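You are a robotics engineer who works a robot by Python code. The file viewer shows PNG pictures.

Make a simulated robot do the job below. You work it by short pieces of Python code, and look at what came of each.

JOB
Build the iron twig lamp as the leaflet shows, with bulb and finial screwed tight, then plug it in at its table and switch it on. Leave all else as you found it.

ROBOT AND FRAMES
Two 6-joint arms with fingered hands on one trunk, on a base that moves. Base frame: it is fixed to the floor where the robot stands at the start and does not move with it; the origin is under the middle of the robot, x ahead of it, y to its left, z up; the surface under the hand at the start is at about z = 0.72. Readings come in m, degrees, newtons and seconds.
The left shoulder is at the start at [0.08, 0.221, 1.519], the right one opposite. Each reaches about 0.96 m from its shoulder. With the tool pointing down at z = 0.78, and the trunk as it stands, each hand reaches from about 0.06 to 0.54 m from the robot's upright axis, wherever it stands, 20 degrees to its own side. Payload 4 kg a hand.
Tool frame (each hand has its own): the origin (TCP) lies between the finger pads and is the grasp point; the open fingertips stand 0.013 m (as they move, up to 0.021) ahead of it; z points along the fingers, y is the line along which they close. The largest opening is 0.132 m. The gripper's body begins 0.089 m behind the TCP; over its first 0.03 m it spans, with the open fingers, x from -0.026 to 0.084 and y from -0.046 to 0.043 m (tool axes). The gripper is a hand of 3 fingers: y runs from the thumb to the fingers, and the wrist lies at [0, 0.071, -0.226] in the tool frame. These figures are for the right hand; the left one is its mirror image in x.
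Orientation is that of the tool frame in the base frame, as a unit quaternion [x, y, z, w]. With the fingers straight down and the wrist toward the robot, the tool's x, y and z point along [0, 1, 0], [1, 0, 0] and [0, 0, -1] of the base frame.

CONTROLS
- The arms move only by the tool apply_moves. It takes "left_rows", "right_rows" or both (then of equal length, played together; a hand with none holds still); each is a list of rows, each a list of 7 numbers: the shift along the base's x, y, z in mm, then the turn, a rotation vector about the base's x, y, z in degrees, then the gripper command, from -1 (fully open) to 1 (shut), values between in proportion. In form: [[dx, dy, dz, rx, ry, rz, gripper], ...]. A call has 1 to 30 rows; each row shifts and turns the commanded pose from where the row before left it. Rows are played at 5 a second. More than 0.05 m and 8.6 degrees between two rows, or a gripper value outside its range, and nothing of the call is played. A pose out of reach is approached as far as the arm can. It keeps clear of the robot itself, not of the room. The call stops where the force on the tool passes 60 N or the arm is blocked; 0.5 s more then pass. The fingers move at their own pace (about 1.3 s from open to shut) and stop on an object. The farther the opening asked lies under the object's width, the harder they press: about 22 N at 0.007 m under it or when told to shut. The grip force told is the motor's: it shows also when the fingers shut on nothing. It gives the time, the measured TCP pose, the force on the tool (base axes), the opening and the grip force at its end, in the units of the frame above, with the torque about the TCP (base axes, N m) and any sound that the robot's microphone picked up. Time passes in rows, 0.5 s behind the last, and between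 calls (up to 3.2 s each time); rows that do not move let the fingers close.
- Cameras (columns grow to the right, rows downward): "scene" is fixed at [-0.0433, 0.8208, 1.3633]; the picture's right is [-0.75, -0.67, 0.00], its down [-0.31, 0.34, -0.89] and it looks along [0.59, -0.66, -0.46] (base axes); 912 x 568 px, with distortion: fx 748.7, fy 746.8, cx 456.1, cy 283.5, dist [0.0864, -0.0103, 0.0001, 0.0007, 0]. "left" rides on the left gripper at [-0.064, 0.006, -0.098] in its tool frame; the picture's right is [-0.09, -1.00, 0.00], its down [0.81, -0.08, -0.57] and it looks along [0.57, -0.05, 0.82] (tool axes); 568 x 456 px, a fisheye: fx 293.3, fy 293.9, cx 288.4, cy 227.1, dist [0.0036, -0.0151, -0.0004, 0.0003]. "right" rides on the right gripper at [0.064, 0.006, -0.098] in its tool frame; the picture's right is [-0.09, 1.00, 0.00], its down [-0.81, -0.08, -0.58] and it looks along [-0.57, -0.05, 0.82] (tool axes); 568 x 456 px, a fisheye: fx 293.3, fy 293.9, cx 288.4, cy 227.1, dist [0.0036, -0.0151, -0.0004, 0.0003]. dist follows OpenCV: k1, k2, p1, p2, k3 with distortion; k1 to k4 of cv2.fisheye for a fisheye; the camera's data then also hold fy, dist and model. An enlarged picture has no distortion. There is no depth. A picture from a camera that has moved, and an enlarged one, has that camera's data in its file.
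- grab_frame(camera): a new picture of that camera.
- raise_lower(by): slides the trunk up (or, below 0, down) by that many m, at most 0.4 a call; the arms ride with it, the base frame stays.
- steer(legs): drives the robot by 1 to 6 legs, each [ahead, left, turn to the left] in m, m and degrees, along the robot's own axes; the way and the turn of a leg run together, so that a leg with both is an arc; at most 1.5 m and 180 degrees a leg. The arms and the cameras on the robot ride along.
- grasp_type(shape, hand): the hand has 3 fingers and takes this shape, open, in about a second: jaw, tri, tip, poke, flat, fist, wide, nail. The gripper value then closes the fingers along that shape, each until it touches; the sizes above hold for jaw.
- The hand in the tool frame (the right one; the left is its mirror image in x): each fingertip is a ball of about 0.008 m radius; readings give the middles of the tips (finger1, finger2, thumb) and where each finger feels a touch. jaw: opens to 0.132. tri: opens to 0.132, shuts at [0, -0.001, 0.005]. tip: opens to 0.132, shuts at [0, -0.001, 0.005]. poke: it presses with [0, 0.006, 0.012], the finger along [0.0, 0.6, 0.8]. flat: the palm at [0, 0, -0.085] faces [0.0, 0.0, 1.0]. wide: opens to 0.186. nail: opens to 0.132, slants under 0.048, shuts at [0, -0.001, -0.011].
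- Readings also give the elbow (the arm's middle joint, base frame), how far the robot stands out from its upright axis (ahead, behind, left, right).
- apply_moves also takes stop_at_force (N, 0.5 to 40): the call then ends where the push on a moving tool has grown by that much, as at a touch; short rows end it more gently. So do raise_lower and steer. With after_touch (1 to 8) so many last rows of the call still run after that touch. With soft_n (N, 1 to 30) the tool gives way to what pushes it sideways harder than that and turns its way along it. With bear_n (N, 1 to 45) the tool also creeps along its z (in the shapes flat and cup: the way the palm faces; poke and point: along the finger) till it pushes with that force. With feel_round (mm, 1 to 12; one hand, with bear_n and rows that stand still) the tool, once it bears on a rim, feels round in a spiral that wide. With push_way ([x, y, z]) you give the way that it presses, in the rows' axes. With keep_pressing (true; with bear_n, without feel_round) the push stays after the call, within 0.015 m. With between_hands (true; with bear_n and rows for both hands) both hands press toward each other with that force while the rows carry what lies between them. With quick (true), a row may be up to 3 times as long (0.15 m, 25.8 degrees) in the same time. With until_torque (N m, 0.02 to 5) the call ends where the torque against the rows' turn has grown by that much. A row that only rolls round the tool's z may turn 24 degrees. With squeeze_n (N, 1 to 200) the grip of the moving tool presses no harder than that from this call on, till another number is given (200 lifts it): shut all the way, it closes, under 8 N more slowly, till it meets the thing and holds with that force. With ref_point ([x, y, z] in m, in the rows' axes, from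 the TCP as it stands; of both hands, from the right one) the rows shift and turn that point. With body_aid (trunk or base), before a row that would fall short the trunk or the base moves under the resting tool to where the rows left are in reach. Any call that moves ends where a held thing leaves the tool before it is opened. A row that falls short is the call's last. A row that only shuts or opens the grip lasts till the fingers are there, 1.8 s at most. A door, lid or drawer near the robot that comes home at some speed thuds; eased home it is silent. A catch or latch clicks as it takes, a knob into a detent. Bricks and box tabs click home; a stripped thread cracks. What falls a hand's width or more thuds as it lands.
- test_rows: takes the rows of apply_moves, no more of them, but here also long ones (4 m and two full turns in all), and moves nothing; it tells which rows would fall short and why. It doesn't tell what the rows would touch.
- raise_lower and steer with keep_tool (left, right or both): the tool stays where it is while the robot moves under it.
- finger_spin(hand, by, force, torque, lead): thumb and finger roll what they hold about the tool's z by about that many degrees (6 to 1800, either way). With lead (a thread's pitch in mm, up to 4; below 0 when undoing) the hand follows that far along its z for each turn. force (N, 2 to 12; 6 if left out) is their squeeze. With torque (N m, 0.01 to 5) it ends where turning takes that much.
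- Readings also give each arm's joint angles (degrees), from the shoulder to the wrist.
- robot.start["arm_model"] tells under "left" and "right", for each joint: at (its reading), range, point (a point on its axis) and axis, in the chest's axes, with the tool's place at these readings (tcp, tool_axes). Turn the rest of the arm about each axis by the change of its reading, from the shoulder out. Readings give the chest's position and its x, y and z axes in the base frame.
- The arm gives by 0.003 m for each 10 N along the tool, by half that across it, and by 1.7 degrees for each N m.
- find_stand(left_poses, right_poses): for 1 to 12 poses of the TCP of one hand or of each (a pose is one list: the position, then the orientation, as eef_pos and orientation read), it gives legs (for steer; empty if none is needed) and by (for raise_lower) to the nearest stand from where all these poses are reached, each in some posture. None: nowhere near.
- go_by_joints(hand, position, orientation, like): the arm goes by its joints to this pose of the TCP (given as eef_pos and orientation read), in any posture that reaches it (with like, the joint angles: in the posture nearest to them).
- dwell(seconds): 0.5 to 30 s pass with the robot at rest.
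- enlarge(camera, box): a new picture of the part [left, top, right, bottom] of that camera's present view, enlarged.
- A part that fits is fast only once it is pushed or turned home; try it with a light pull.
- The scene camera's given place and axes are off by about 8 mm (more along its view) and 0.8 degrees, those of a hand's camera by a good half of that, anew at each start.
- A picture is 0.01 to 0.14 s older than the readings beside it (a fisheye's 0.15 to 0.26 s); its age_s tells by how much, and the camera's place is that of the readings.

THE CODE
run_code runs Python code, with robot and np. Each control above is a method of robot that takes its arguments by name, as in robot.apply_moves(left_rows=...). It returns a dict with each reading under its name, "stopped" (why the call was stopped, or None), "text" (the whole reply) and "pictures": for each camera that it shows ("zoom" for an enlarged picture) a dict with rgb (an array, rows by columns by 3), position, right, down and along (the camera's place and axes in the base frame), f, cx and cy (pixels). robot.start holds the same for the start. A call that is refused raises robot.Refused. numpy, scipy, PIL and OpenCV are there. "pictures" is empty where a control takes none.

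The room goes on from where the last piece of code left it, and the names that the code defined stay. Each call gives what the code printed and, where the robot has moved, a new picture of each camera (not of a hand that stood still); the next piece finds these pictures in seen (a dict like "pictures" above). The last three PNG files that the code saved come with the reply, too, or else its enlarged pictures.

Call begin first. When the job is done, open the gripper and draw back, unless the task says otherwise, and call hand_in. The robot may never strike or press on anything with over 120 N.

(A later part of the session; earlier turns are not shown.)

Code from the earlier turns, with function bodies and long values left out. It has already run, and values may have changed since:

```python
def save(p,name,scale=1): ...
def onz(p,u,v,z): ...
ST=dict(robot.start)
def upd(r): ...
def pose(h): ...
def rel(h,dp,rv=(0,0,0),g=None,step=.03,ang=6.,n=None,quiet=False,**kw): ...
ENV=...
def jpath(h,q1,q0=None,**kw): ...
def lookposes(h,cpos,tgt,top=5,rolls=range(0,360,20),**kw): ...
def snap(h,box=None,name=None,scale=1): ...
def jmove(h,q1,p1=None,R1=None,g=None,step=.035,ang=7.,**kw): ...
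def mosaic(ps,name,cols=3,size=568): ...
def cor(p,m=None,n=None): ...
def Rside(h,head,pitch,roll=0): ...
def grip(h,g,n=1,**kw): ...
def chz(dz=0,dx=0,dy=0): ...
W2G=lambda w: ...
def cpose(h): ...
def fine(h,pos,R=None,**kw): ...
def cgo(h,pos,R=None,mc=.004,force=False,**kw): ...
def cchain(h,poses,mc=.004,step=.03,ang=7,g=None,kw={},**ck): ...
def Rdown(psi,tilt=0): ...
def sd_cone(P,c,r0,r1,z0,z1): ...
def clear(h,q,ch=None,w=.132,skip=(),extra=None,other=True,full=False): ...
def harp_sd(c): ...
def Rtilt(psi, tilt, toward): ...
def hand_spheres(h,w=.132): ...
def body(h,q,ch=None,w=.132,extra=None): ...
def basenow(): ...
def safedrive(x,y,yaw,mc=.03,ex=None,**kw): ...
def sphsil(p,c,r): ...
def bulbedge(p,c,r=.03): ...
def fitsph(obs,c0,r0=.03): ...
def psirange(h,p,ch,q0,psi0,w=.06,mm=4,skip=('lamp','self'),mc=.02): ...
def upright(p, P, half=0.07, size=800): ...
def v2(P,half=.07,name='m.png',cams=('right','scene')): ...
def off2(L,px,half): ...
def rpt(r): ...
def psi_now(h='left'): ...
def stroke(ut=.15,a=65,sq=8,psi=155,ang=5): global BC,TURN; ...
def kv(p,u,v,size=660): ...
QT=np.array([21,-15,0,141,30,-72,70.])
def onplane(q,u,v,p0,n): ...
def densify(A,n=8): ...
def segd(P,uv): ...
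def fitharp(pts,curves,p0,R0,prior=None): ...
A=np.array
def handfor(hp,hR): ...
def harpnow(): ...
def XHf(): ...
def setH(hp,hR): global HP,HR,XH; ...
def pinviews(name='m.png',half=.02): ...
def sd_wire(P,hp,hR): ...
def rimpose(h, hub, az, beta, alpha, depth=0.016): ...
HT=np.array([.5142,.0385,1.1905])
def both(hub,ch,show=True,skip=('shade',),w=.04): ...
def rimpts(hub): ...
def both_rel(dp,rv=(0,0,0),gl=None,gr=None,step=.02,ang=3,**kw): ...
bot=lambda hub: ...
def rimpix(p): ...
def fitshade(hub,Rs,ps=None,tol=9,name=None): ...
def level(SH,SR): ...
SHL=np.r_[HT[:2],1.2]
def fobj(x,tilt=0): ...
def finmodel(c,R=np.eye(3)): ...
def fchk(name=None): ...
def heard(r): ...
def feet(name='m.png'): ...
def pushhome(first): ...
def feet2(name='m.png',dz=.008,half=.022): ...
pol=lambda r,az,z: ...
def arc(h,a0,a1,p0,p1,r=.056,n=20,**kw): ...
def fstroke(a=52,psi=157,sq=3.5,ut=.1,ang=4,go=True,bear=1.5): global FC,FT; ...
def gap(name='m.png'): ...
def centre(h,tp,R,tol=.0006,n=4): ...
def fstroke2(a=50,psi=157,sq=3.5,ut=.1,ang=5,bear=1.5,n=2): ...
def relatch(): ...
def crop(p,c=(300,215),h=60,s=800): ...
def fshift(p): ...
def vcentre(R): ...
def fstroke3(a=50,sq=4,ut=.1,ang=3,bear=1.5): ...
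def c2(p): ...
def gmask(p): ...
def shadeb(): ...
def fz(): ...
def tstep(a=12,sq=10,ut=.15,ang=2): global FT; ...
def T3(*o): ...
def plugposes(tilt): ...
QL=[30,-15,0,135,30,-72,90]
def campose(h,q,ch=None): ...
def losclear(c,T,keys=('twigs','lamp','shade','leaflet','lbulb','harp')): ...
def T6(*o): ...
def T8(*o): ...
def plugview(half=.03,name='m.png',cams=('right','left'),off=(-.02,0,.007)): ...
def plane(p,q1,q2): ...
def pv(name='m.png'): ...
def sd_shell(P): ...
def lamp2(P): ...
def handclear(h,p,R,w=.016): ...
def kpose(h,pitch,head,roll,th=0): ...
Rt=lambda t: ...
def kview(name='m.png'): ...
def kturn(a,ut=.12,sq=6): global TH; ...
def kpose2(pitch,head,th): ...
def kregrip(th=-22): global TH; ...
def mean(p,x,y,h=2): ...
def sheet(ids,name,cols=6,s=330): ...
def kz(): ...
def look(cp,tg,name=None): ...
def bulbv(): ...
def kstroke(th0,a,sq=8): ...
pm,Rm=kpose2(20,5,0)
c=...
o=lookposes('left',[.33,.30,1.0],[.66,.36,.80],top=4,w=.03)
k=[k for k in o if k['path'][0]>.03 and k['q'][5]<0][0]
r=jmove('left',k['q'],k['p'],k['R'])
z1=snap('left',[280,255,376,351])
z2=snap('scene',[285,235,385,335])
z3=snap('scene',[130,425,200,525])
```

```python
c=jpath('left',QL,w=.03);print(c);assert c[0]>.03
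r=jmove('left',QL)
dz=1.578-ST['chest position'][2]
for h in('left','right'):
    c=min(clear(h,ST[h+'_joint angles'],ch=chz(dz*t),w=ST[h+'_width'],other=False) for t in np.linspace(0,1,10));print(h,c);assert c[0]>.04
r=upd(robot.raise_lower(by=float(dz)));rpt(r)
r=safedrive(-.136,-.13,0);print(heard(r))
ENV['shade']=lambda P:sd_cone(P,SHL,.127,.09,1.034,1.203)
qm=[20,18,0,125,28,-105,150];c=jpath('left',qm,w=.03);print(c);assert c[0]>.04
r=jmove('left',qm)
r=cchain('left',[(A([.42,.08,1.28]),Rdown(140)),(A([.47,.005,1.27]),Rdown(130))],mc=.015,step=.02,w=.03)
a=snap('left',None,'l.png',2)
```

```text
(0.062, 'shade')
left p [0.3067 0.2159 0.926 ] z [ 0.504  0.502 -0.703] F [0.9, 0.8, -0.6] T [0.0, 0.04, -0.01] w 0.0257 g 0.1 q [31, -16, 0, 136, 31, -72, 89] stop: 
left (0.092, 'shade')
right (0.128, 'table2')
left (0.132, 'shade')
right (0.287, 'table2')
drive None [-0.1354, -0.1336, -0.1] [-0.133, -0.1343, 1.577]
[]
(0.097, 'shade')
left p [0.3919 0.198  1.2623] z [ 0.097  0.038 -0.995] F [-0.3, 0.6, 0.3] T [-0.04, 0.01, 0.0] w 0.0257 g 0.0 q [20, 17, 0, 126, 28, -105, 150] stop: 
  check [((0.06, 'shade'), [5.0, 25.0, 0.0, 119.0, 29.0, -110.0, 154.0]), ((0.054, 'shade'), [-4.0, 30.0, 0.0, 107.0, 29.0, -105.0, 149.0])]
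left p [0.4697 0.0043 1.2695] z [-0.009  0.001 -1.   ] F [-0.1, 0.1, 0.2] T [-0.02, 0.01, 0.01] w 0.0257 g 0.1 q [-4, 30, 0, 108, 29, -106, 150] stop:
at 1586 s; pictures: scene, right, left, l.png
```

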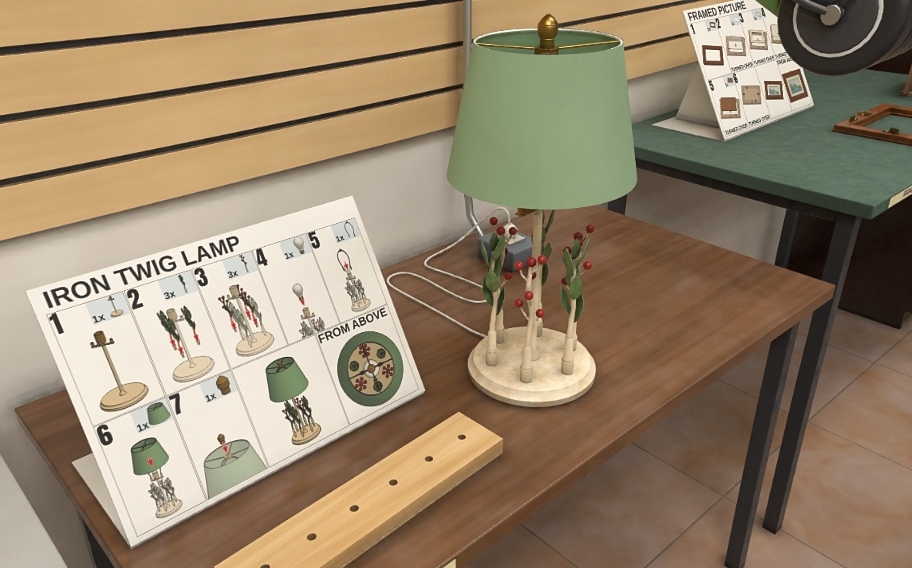

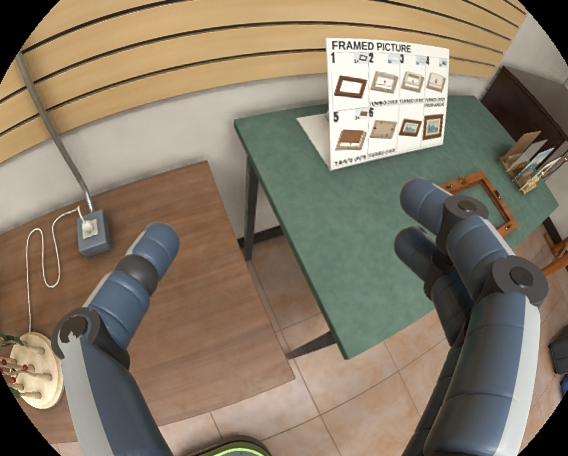

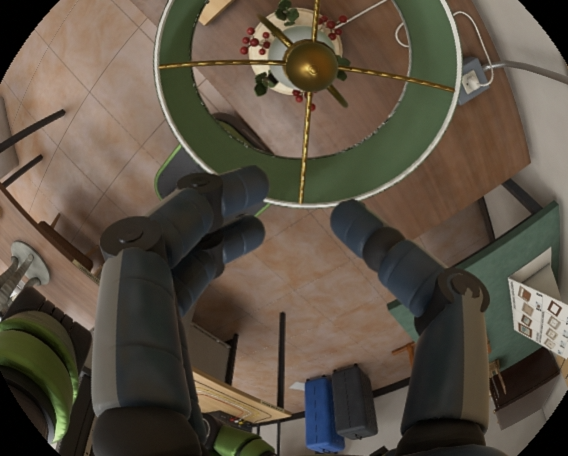

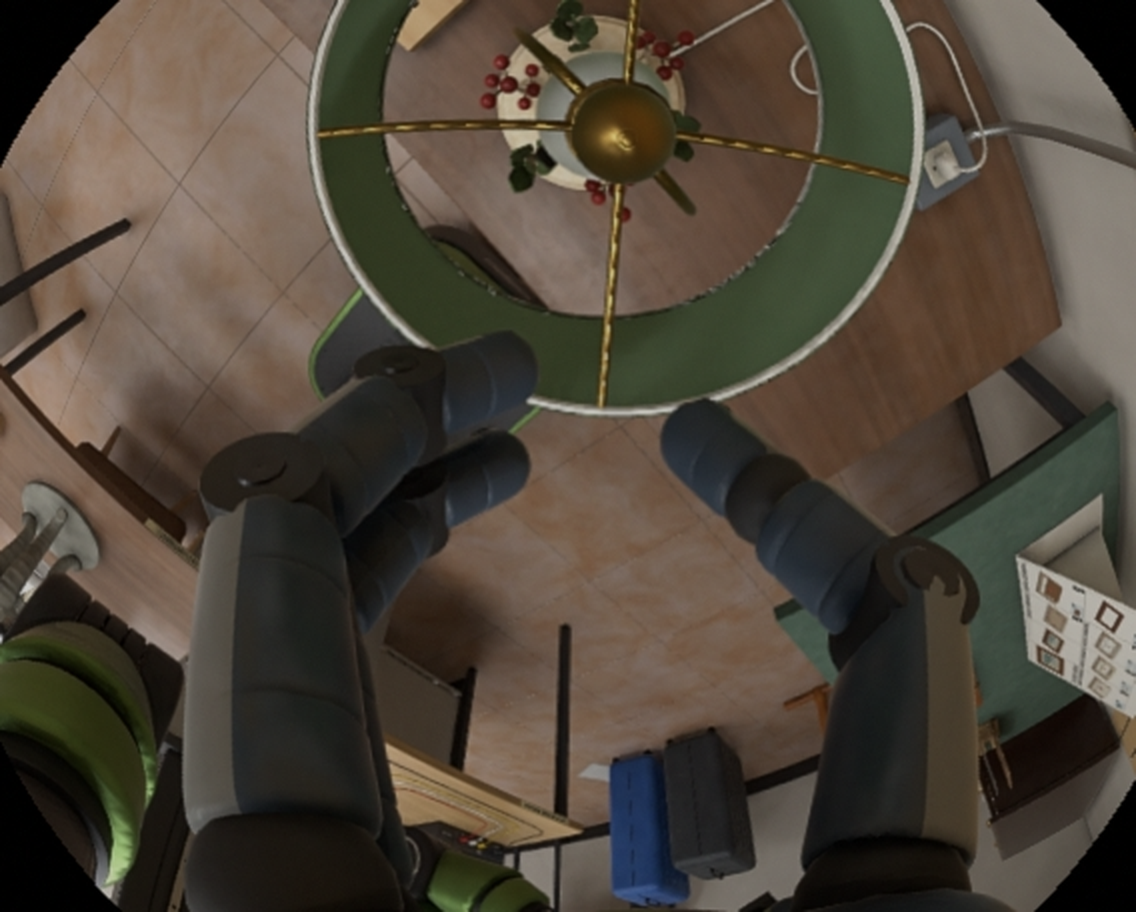

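```python
def spokes(a,pts):
    out=[]
    for u,v in pts:
        P=onz(cor(a),u,v,1.2005)-HT;out.append((round(np.degrees(np.arctan2(P[1],P[0]))%360,1),round(np.hypot(P[0],P[1]),3)))
    return out
sp=spokes(a,[(301,202),(160,67),(453,90)]);print(sp)
az=np.mean([s[0]%90 for s in sp])+180;print(az)
r=grip('left',W2G(.02),1)
P=pol(.056,az,1.2015);R=Rdown(az-90)
r=cgo('left',P+[0,0,.05],R,step=.01)
r=fine('left',P+[0,0,.02],R,step=.005,stop_at_force=2)
r=fine('left',P,R,step=.003,stop_at_force=2);rpt(r)
```

```text
[(np.float64(222.9), np.float64(0.089)), (np.float64(134.6), np.float64(0.087)), (np.float64(311.4), np.float64(0.086))]
222.96666666666667
  check {'ok': True, 'clear': (0.035, 'shade'), 'margin': np.float64(10.4), 'jump': 1, 'q': array([  -4.3,   28.3,    0. ,  105.8,   26.4, -101.2,  150.3])}
left p [0.4729 0.0013 1.2534] z [ 0.005 -0.002 -1.   ] F [-0.6, 0.1, 0.0] T [0.02, 0.02, -0.01] w 0.019 g 0.0 q [-4, 28, 0, 107, 26, -102, 150] stop: 
left p [0.4722 0.0012 1.2197] z [ 0.004 -0.    -1.   ] F [0.2, 0.1, -0.3] T [0.0, 0.0, 0.03] w 0.019 g 0.0 q [-4, 25, 0, 106, 26, -98, 148] stop: 
left p [0.4721 0.0002 1.201 ] z [-0.003 -0.003 -1.   ] F [0.9, 0.1, 0.4] T [-0.01, -0.01, 0.02] w 0.019 g 0.1 q [-4, 24, 0, 104, 26, -96, 148] stop: 
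   >> left joints allow a turn about the tool's z of: [40.0, -20.0]
at 1591 s; pictures: scene, left
```

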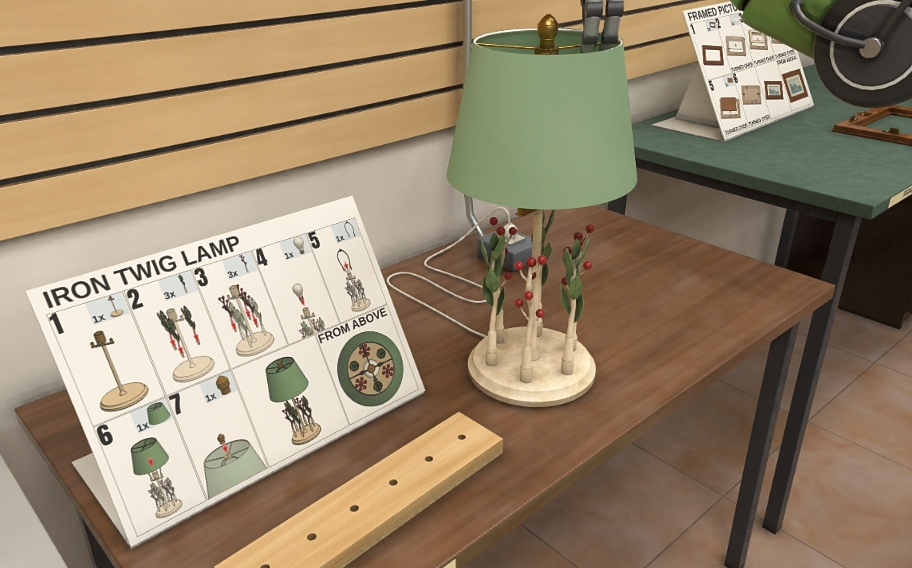

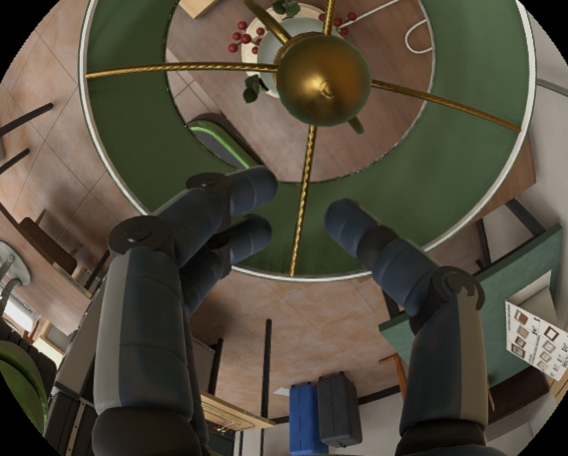

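```python
import inspect
r=robot.dwell(seconds=0.5)
print(r['text'])
print(robot.start.keys())
print(robot.start['text'] if 'text' in robot.start else '')
```

```text
clock: 1592.0
left_eef_pos: [0.4722, 0.0001, 1.2008]
left_orientation: [-0.369, 0.929, -0.001, -0.002]
left_contact_force: [1.1, 0.1, 0.4]
left_mean force: [0.16, -0.08, -0.08]
left_torque: [0.0, -0.03, 0.0]
left_width: 0.019
left_grasp_force: 0.1
left_shape: tip
left_fingertips: [[-0.0122, 0.0181, 0.0056], [0.0122, 0.0183, 0.006], [0.0002, -0.0187, 0.0043]]
left_joint angles: [-4.4, 23.4, 0.0, 104.4, 25.9, -95.4, 147.8]
left_elbow: [0.1294, 0.0742, 1.2482]
right_eef_pos: [0.3671, -0.4902, 1.2622]
right_orientation: [0.837, -0.142, 0.483, 0.215]
right_contact_force: [0.6, -0.1, 0.7]
right_mean force: [0.01, -0.02, -0.02]
right_torque: [0.0, 0.0, -0.03]
right_width: 0.0885
right_grasp_force: 0.0
right_shape: tip
right_fingertips: [[0.012, 0.053, 0.0048], [-0.0118, 0.0526, 0.0054], [0.0003, -0.0539, 0.0042]]
right_joint angles: [21.3, -15.3, 0.0, 141.9, 30.1, -72.2, 70.1]
right_elbow: [-0.112, -0.3298, 1.2052]
trunk travel left (down, up): [-0.83, 0.01]
robot x, y, heading: [-0.1354, -0.1336, -0.1]
stands out: [0.674, 0.29, 0.297, 0.416]
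chest position: [-0.1311, -0.1314, 1.5776]
chest axes: [[1.0, -0.001, -0.002], [0.001, 1.0, 0.0002], [0.002, -0.0002, 1.0]]
dict_keys(['stopped', 'text', 'clock', 'left_eef_pos', 'left_orientation', 'left_contact_force', 'left_torque', 'left_width', 'left_grasp_force', 'left_shape', 'left_fingertips', 'left_joint angles', 'left_elbow', 'right_eef_pos', 'right_orientation', 'right_contact_force', 'right_torque', 'right_width', 'right_grasp_force', 'right_shape', 'right_fingertips', 'right_joint angles', 'right_elbow', 'trunk travel left (down, up)', 'robot x, y, heading', 'stands out', 'chest position', 'chest axes', 'pictures', 'arm_model'])
clock: 0.0
left_eef_pos: [0.7287, 0.2205, 0.9888]
left_orientation: [0.685, 0.686, 0.175, 0.174]
left_contact_force: [0.0, 0.6, 0.1]
left_torque: [-0.01, -0.01, 0.01]
left_width: 0.132
left_grasp_force: 0.1
left_shape: jaw
left_fingertips: [[-0.012, 0.074, 0.0056], [0.0121, 0.074, 0.0053], [0.0001, -0.0744, 0.0036]]
left_joint angles: [0.0, 36.6, 0.0, 56.8, 0.0, -104.6, 0.0]
left_elbow: [0.3335, 0.2223, 1.2396]
right_eef_pos: [0.6611, -0.1676, 0.9853]
right_orientation: [0.708, 0.707, -0.001, 0.0]
right_contact_force: [-0.6, 0.7, 0.0]
right_torque: [0.02, -0.01, -0.01]
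right_width: 0.132
right_grasp_force: 0.0
right_shape: jaw
right_fingertips: [[0.0117, 0.0742, 0.0048], [-0.0118, 0.0743, 0.0048], [0.0004, -0.0748, 0.0039]]
right_joint angles: [-4.8, 54.6, 0.0, 21.5, 3.4, -115.8, 5.2]
right_elbow: [0.4051, -0.1948, 1.3342]
trunk travel left (down, up): [-0.772, 0.068]
robot x, y, heading: [-0.0016, -0.005, 0.1]
stands out: [0.807, 0.29, 0.293, 0.298]
chest position: [0.0058, 0.0008, 1.5192]
chest axes: [[1.0, 0.0, -0.0039], [0.0, 1.0, -0.0002], [0.0039, 0.0002, 1.0]]
at 1592 s; pictures: scene
```

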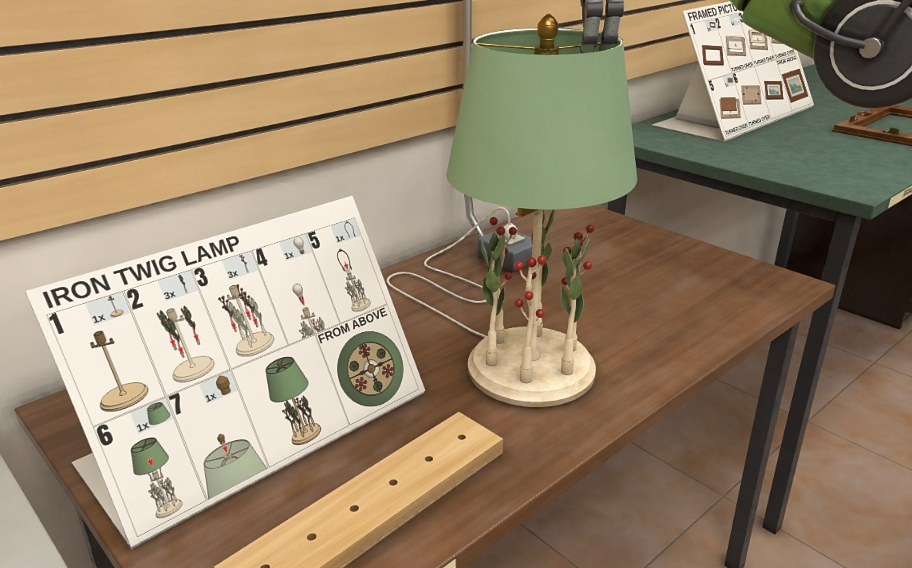

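```python
a=snap('left',name='a.png',scale=1.5)
b=snap('scene',[20,180,440,560],name='b.png')
c=snap('scene',[320,290,430,420],name='c.png')
```

```text
at 1592 s; pictures: a.png, b.png, c.png
```

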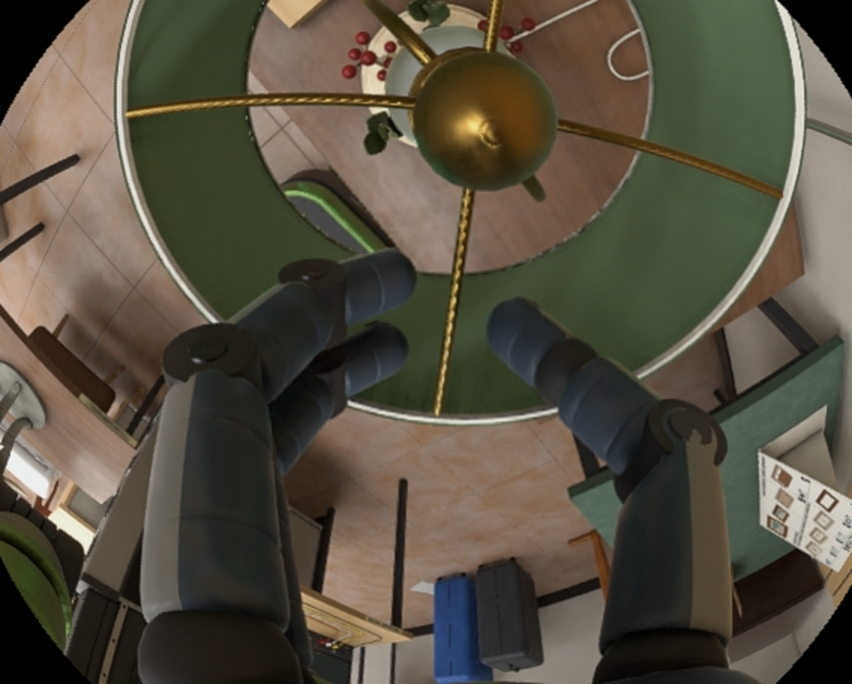

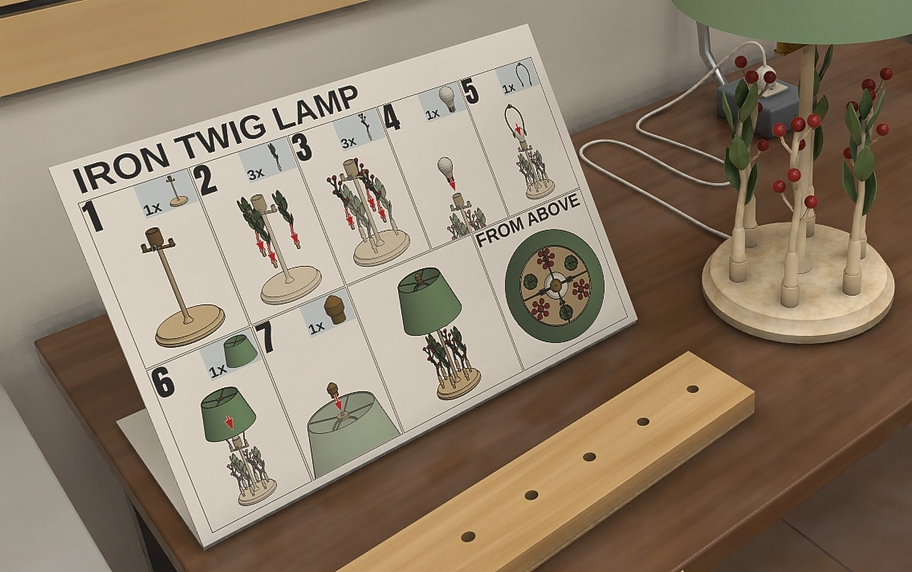

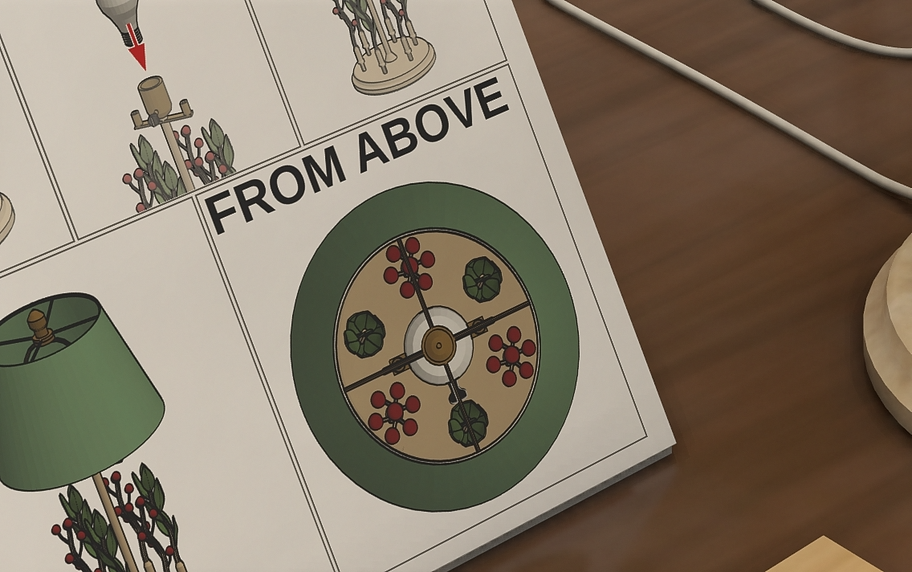

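```python
r=arc('left',223,200,133,120,n=12,stop_at_force=3)
print(r['stopped'])
a=snap('left',name='a.png',scale=1.5)
```

```text
left p [0.4641 0.0094 1.2027] z [-0.001 -0.002 -1.   ] F [3.0, -3.6, 0.0] T [0.01, 0.03, -0.01] w 0.0189 g 0.1 q [-2, 24, 0, 105, 32, -100, 140] stop: stopped in row 10 (left hand): the force on the tool changed by as much as was asked; the commanded pose now l
    > left_touch: [-, -, [0.0006, -0.014, 0.0049]]
stopped in row 10 (left hand): the force on the tool changed by as much as was asked; the commanded pose now lies on the row's line, as far along as the tool got
at 1594 s; pictures: scene, left, a.png
```

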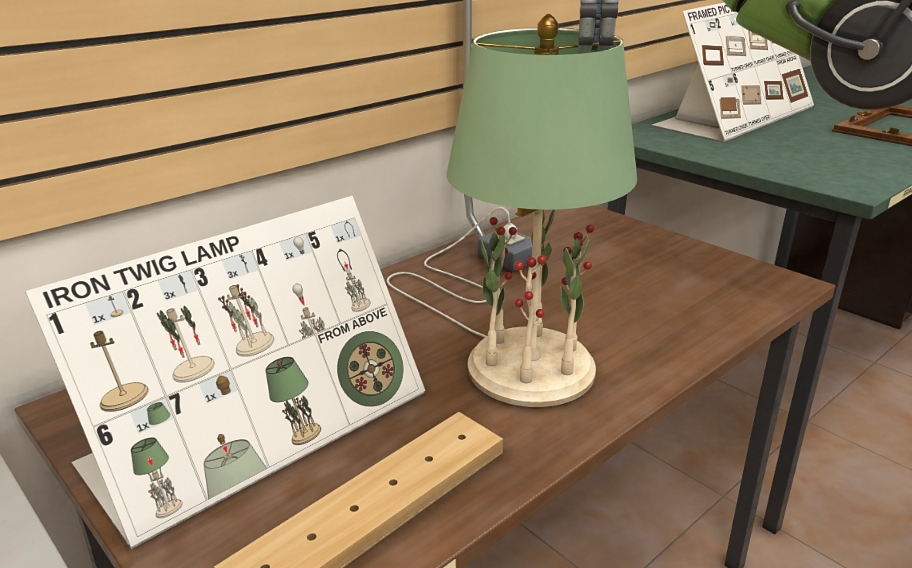

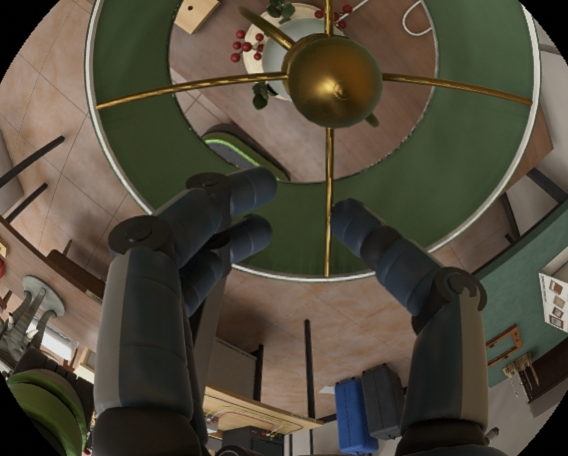

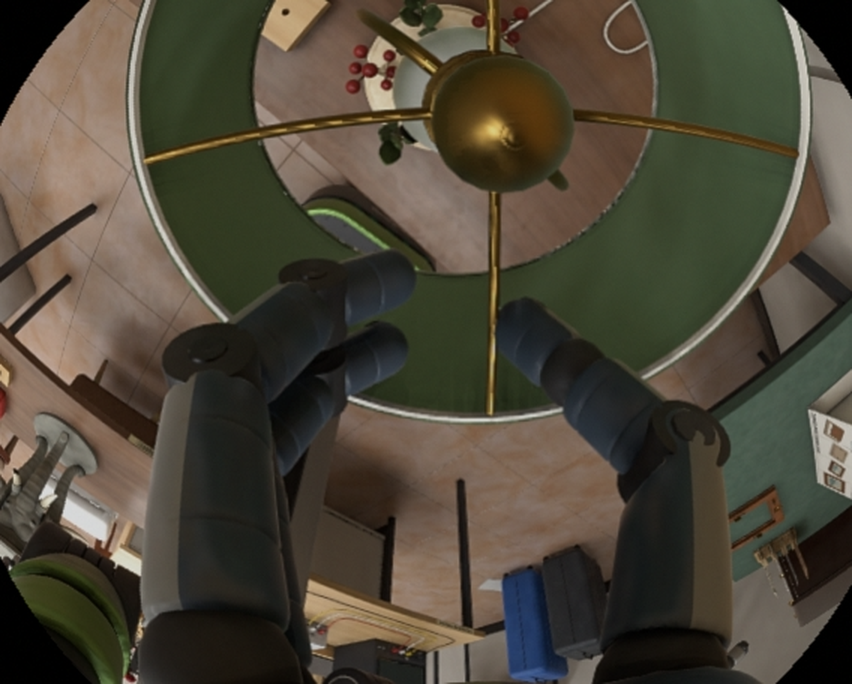

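```python
p=pose('left')[0]
az=np.degrees(np.arctan2(p[1]-HT[1],p[0]-HT[0]))%360
print(az)
cp=cpose('left')
print(cp)
r=arc('left',az,223,123,133,n=6)
a=snap('left',name='a.png',scale=1.5)
```

```text
],
        [0, 1, 0],
        [0, 0, 0]],

       [[0, 0, 0],
        [1, 1, 1],
        [0, 0, 0],
        ...,
        [0, 0, 0],
        [0, 0, 0],
        [0, 0, 0]],

       [[0, 0, 0],
        [0, 0, 1],
        [0, 0, 1],
        ...,
        [0, 0, 0],
        [0, 0, 0],
        [0, 0, 0]]], shape=(456, 568, 3), dtype=uint8), 'cam': 'left', 'st': {'stopped': "stopped in row 10 (left hand): the force on the tool changed by as much as was asked; the commanded pose now lies on the row's line, as far along as the tool got", 'clock': 1594.4, 'left_eef_pos': [0.4641, 0.0094, 1.2027], 'left_orientation': [-0.294, 0.956, -0.001, -0.001], 'left_contact_force': [3.0, -3.6, 0.0], 'left_torque': [0.01, 0.03, -0.01], 'left_width': 0.0189, 'left_grasp_force': 0.1, 'left_shape': 'tip', 'left_fingertips': [[-0.0122, 0.0181, 0.0056], [0.0122, 0.0183, 0.006], [0.0002, -0.0213, 0.005]], 'left_joint angles': [-2.4, 23.5, 0.0, 104.6, 31.8, -99.8, 140.1], 'left_elbow': [0.1278, 0.0798, 1.2474], 'right_eef_pos': [0.3675, -0.4898, 1.2624], 'right_orientation': [0.837, -0.141, 0.482, 0.216], 'right_contact_force': [0.2, -0.3, -0.6], 'right_torque': [0.01, 0.01, -0.03], 'right_width': 0.0885, 'right_grasp_force': 0.1, 'right_shape': 'tip', 'right_fingertips': [[0.012, 0.053, 0.0048], [-0.0118, 0.0526, 0.0054], [0.0003, -0.0539, 0.0042]], 'right_joint angles': [21.4, -15.4, 0.0, 141.9, 30.1, -72.2, 70.1], 'right_elbow': [-0.114, -0.3282, 1.2035], 'trunk travel left (down, up)': [-0.83, 0.01], 'robot x, y, heading': [-0.1353, -0.1336, -0.1], 'stands out': [0.675, 0.29, 0.294, 0.416], 'chest position':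 [-0.1312, -0.1318, 1.5763], 'chest axes': [[1.0, -0.001, -0.0025], [0.001, 1.0, 0.0006], [0.0025, -0.0006, 1.0]], 'pictures': {'scene': {'position': array([-0.0433,  0.8208,  1.3633]), 'right': array([-0.7456, -0.6664,  0.    ]), 'down': array([-0.3052,  0.3414, -0.889 ]), 'along': array([ 0.5924, -0.6628, -0.458 ]), 'f': 748.7, 'cx': 456.1, 'cy': 283.5, 'fy': 746.8, 'dist': array([ 0.0864, -0.0103,  0.0001,  0.0007,  0.    ]), 'model': 'radial', 'age_s': 0.032, 'rgb': array([[[199, 160, 111],
        [199, 161, 110],
        [197, 159, 108],
        ...,
        [ 43,  31,  23],
        [ 42,  30,  22],
        [ 39,  28,  20]],

       [[200, 162, 112],
        [199, 162, 111],
        [199, 161, 109],
        ...,
        [ 53,  43,  36],
        [ 52,  41,  35],
        [ 49,  38,  32]],

       [[199, 162, 110],
        [198, 160, 109],
        [199, 161, 110],
        ...,
        [ 53,  43,  37],
        [ 43,  33,  28],
        [ 38,  28,  22]],

       ...,

       [[191, 184, 171],
        [191, 184, 171],
        [193, 185, 172],
        ...,
        [151, 119,  96],
        [152, 120,  96],
        [152, 121,  96]],

       [[191, 183, 170],
        [192, 185, 172],
        [193, 185, 172],
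        ...,
        [151, 119,  95],
        [152, 121,  96],
        [152, 122,  97]],

       [[192, 184, 172],
        [192, 185, 172],
        [191, 184, 171],
        ...,
        [150, 118,  94],
        [152, 121,  96],
        [153, 122,  96]]], shape=(568, 912, 3), dtype=uint8)}, 'right': {'position': array([ 0.6692, -0.1025,  1.0827]), 'right': array([ 0.9958, -0.0916, -0.001 ]), 'down': array([-0.0743, -0.8138,  0.5765]), 'along': array([-0.0536, -0.574 , -0.8171]), 'f': 293.3, 'cx': 288.4, 'cy': 227.1, 'fy': 293.9, 'dist': array([ 0.0036, -0.0151, -0.0004,  0.0003]), 'model': 'fisheye', 'age_s': 0.193, 'rgb': array([[[0, 0, 0],
        [0, 0, 0],
        [0, 0, 0],
        ...,
        [2, 2, 2],
        [0, 0, 1],
        [2, 1, 2]],

       [[0, 0, 0],
        [1, 2, 1],
        [0, 1, 1],
        ...,
        [0, 0, 0],
        [0, 0, 1],
        [0, 0, 1]],

       [[0, 0, 0],
        [1, 1, 2],
        [0, 1, 1],
        ...,
        [0, 0, 0],
        [0, 0, 0],
        [0, 0, 0]],

       ...,

       [[1, 1, 0],
        [0, 1, 0],
        [0, 0, 0],
        ...,
        [0, 0, 0],
        [1, 0, 0],
        [0, 0, 0]],

       [[0, 0, 0],
        [0, 0, 0],
        [1, 1, 1],
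        ...,
        [0, 0, 0],
        [1, 0, 0],
        [0, 0, 0]],

       [[0, 0, 0],
        [0, 0, 0],
        [1, 0, 1],
        ...,
        [0, 1, 1],
        [0, 0, 1],
        [0, 0, 2]]], shape=(456, 568, 3), dtype=uint8)}, 'left': {'position': array([0.6873, 0.1565, 1.079 ]), 'right': array([-0.8741, -0.0938, -0.4766]), 'down': array([-0.3427,  0.8144,  0.4683]), 'along': array([ 0.3442,  0.5727, -0.744 ]), 'f': 293.3, 'cx': 288.4, 'cy': 227.1, 'fy': 293.9, 'dist': array([ 0.0036, -0.0151, -0.0004,  0.0003]), 'model': 'fisheye', 'age_s': 0.187, 'rgb': array([[[0, 1, 2],
        [0, 0, 0],
        [0, 0, 0],
        ...,
        [0, 0, 0],
        [0, 0, 0],
        [2, 1, 0]],

       [[0, 0, 0],
        [1, 1, 1],
        [0, 1, 0],
        ...,
        [0, 0, 0],
        [1, 1, 0],
        [0, 0, 0]],

       [[0, 0, 0],
        [1, 0, 0],
        [0, 0, 0],
        ...,
        [1, 1, 1],
        [0, 0, 0],
        [0, 0, 0]],

       ...,

       [[0, 1, 1],
        [0, 0, 0],
        [0, 0, 0],
        ...,
        [1, 0, 1],
        [0, 0, 0],
        [0, 0, 0]],

       [[0, 1, 1],
        [0, 0, 0],
        [0, 0, 0],
        ...,
        [0, 0, 0],
        [0, 0, 0],
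        [0, 1, 0]],

       [[0, 0, 0],
        [0, 0, 0],
        [1, 1, 1],
        ...,
        [0, 1, 1],
        [0, 0, 0],
        [0, 2, 1]]], shape=(456, 568, 3), dtype=uint8)}}, 'left hand out of reach, approached as far as the arm can': "row 10 (row 10: the arm would meet the robot's body; short by 0.013 m and 4.0 degrees)", "left joints allow a turn about the tool's z of": [30.0, -40.0], 'right hand out of reach, approached as far as the arm can': 'row 1 (row 1: joint 5 at its end (1 is at the shoulder); short by 0.022 m and 0.0 degrees)', "right joints allow a turn about the tool's z of": [60.0, -80.0], 'left_mean force': [-0.13, 0.03, -0.01], 'right_mean force': [-0.02, -0.18, -0.05], 'left_touch': [None, None, [0.0006, -0.014, 0.0049]], 'stopped in row 8 (left hand)': "the force on the tool changed by as much as was asked; the commanded pose now lies on the row's line, as far along as the tool got", 'heard': 'click', 'stopped in row 6 (left hand)': "the force on the tool changed by as much as was asked; the commanded pose now lies on the row's line, as far along as the tool got", 'stopped in row 7 (left hand)': "the force on the tool changed by as much as was asked; the commanded pose now lies on the row's line, as far along as the tool got", 'stopped in row 11 (left hand)': "the force on the tool changed by as much as was asked; the commanded pose now lies on the row's line, as far along as the tool got", 'stopped in row 5 (left hand)': "the force on the tool changed by as much as was asked; the commanded pose now lies on the row's line, as far along as the tool got", 'right_touch': [[0.008, 0.0095, 0.0051], [-0.0117, 0.014, 0.0036], [-0.0002, -0.0135, 0.0028]], 'stopped in row 9 (left hand)': "the force on the tool changed by as much as was asked; the commanded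 pose now lies on the row's line, as far along as the tool got", 'stopped in row 10 (left hand)': "the force on the tool changed by as much as was asked; the commanded pose now lies on the row's line, as far along as the tool got", 'stopped in row 13 (left hand)': "the force on the tool changed by as much as was asked; the commanded pose now lies on the row's line, as far along as the tool got", 'fingers rolled': 150.0, 'strokes': 5, 'stopped in row 3 (left hand)': "the force on the tool changed by as much as was asked; the commanded pose now lies on the row's line, as far along as the tool got", 'stopped in row 7 (right hand)': "the force on the tool changed by as much as was asked; the commanded pose now lies on the row's line, as far along as the tool got"}, 'id': 945})
left p [0.4718 0.0019 1.2005] z [-0.007 -0.003 -1.   ] F [0.2, -1.6, -0.6] T [-0.01, -0.01, 0.01] w 0.0188 g 0.0 q [-4, 24, 0, 104, 26, -96, 148] stop:
at 1596 s; pictures: scene, left, a.png
```

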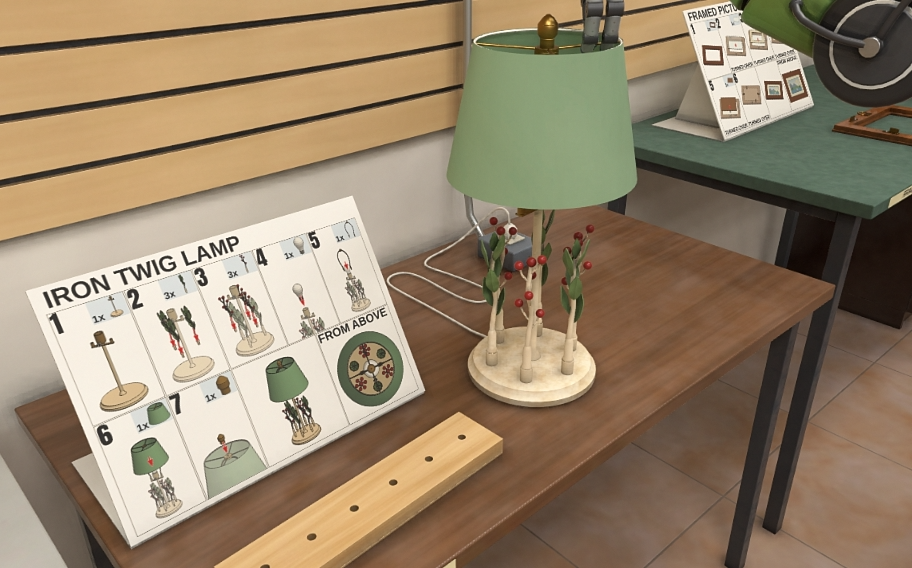

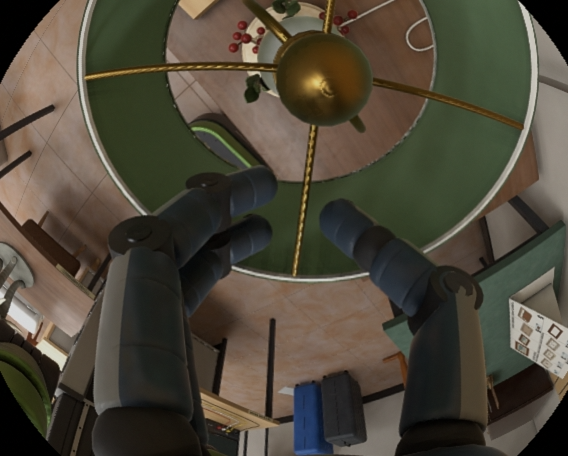

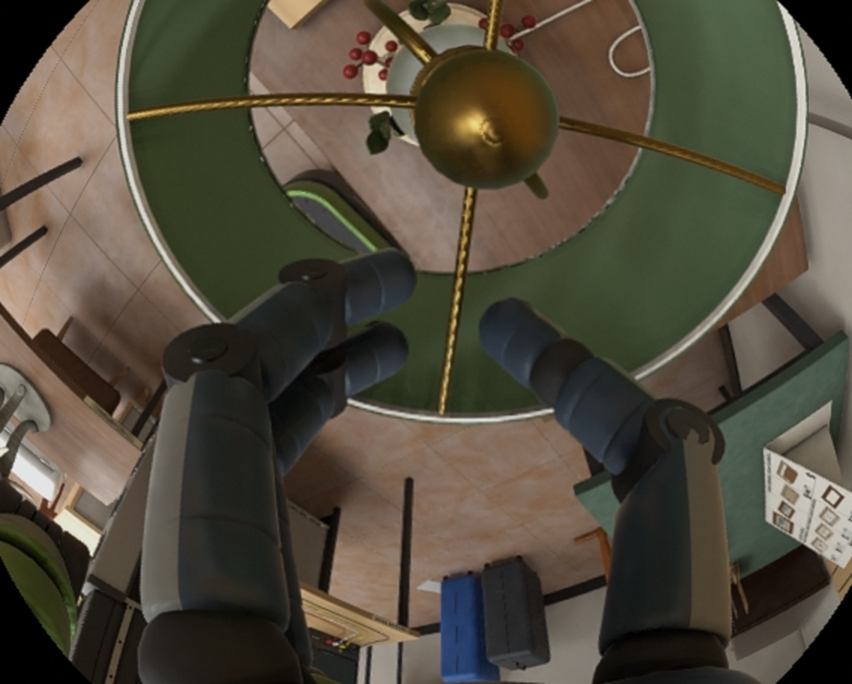

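```python
r=rel('left',[0,0,.07],step=.01,stop_at_force=3)
a=snap('left',name='a.png',scale=1.5)
```

```text
left p [0.4724 0.0005 1.2722] z [-0.007 -0.003 -1.   ] F [0.1, 0.2, 0.2] T [-0.01, 0.0, -0.02] w 0.0185 g 0.0 q [-4, 30, 0, 108, 27, -104, 152] stop:
at 1599 s; pictures: scene, left, a.png
```

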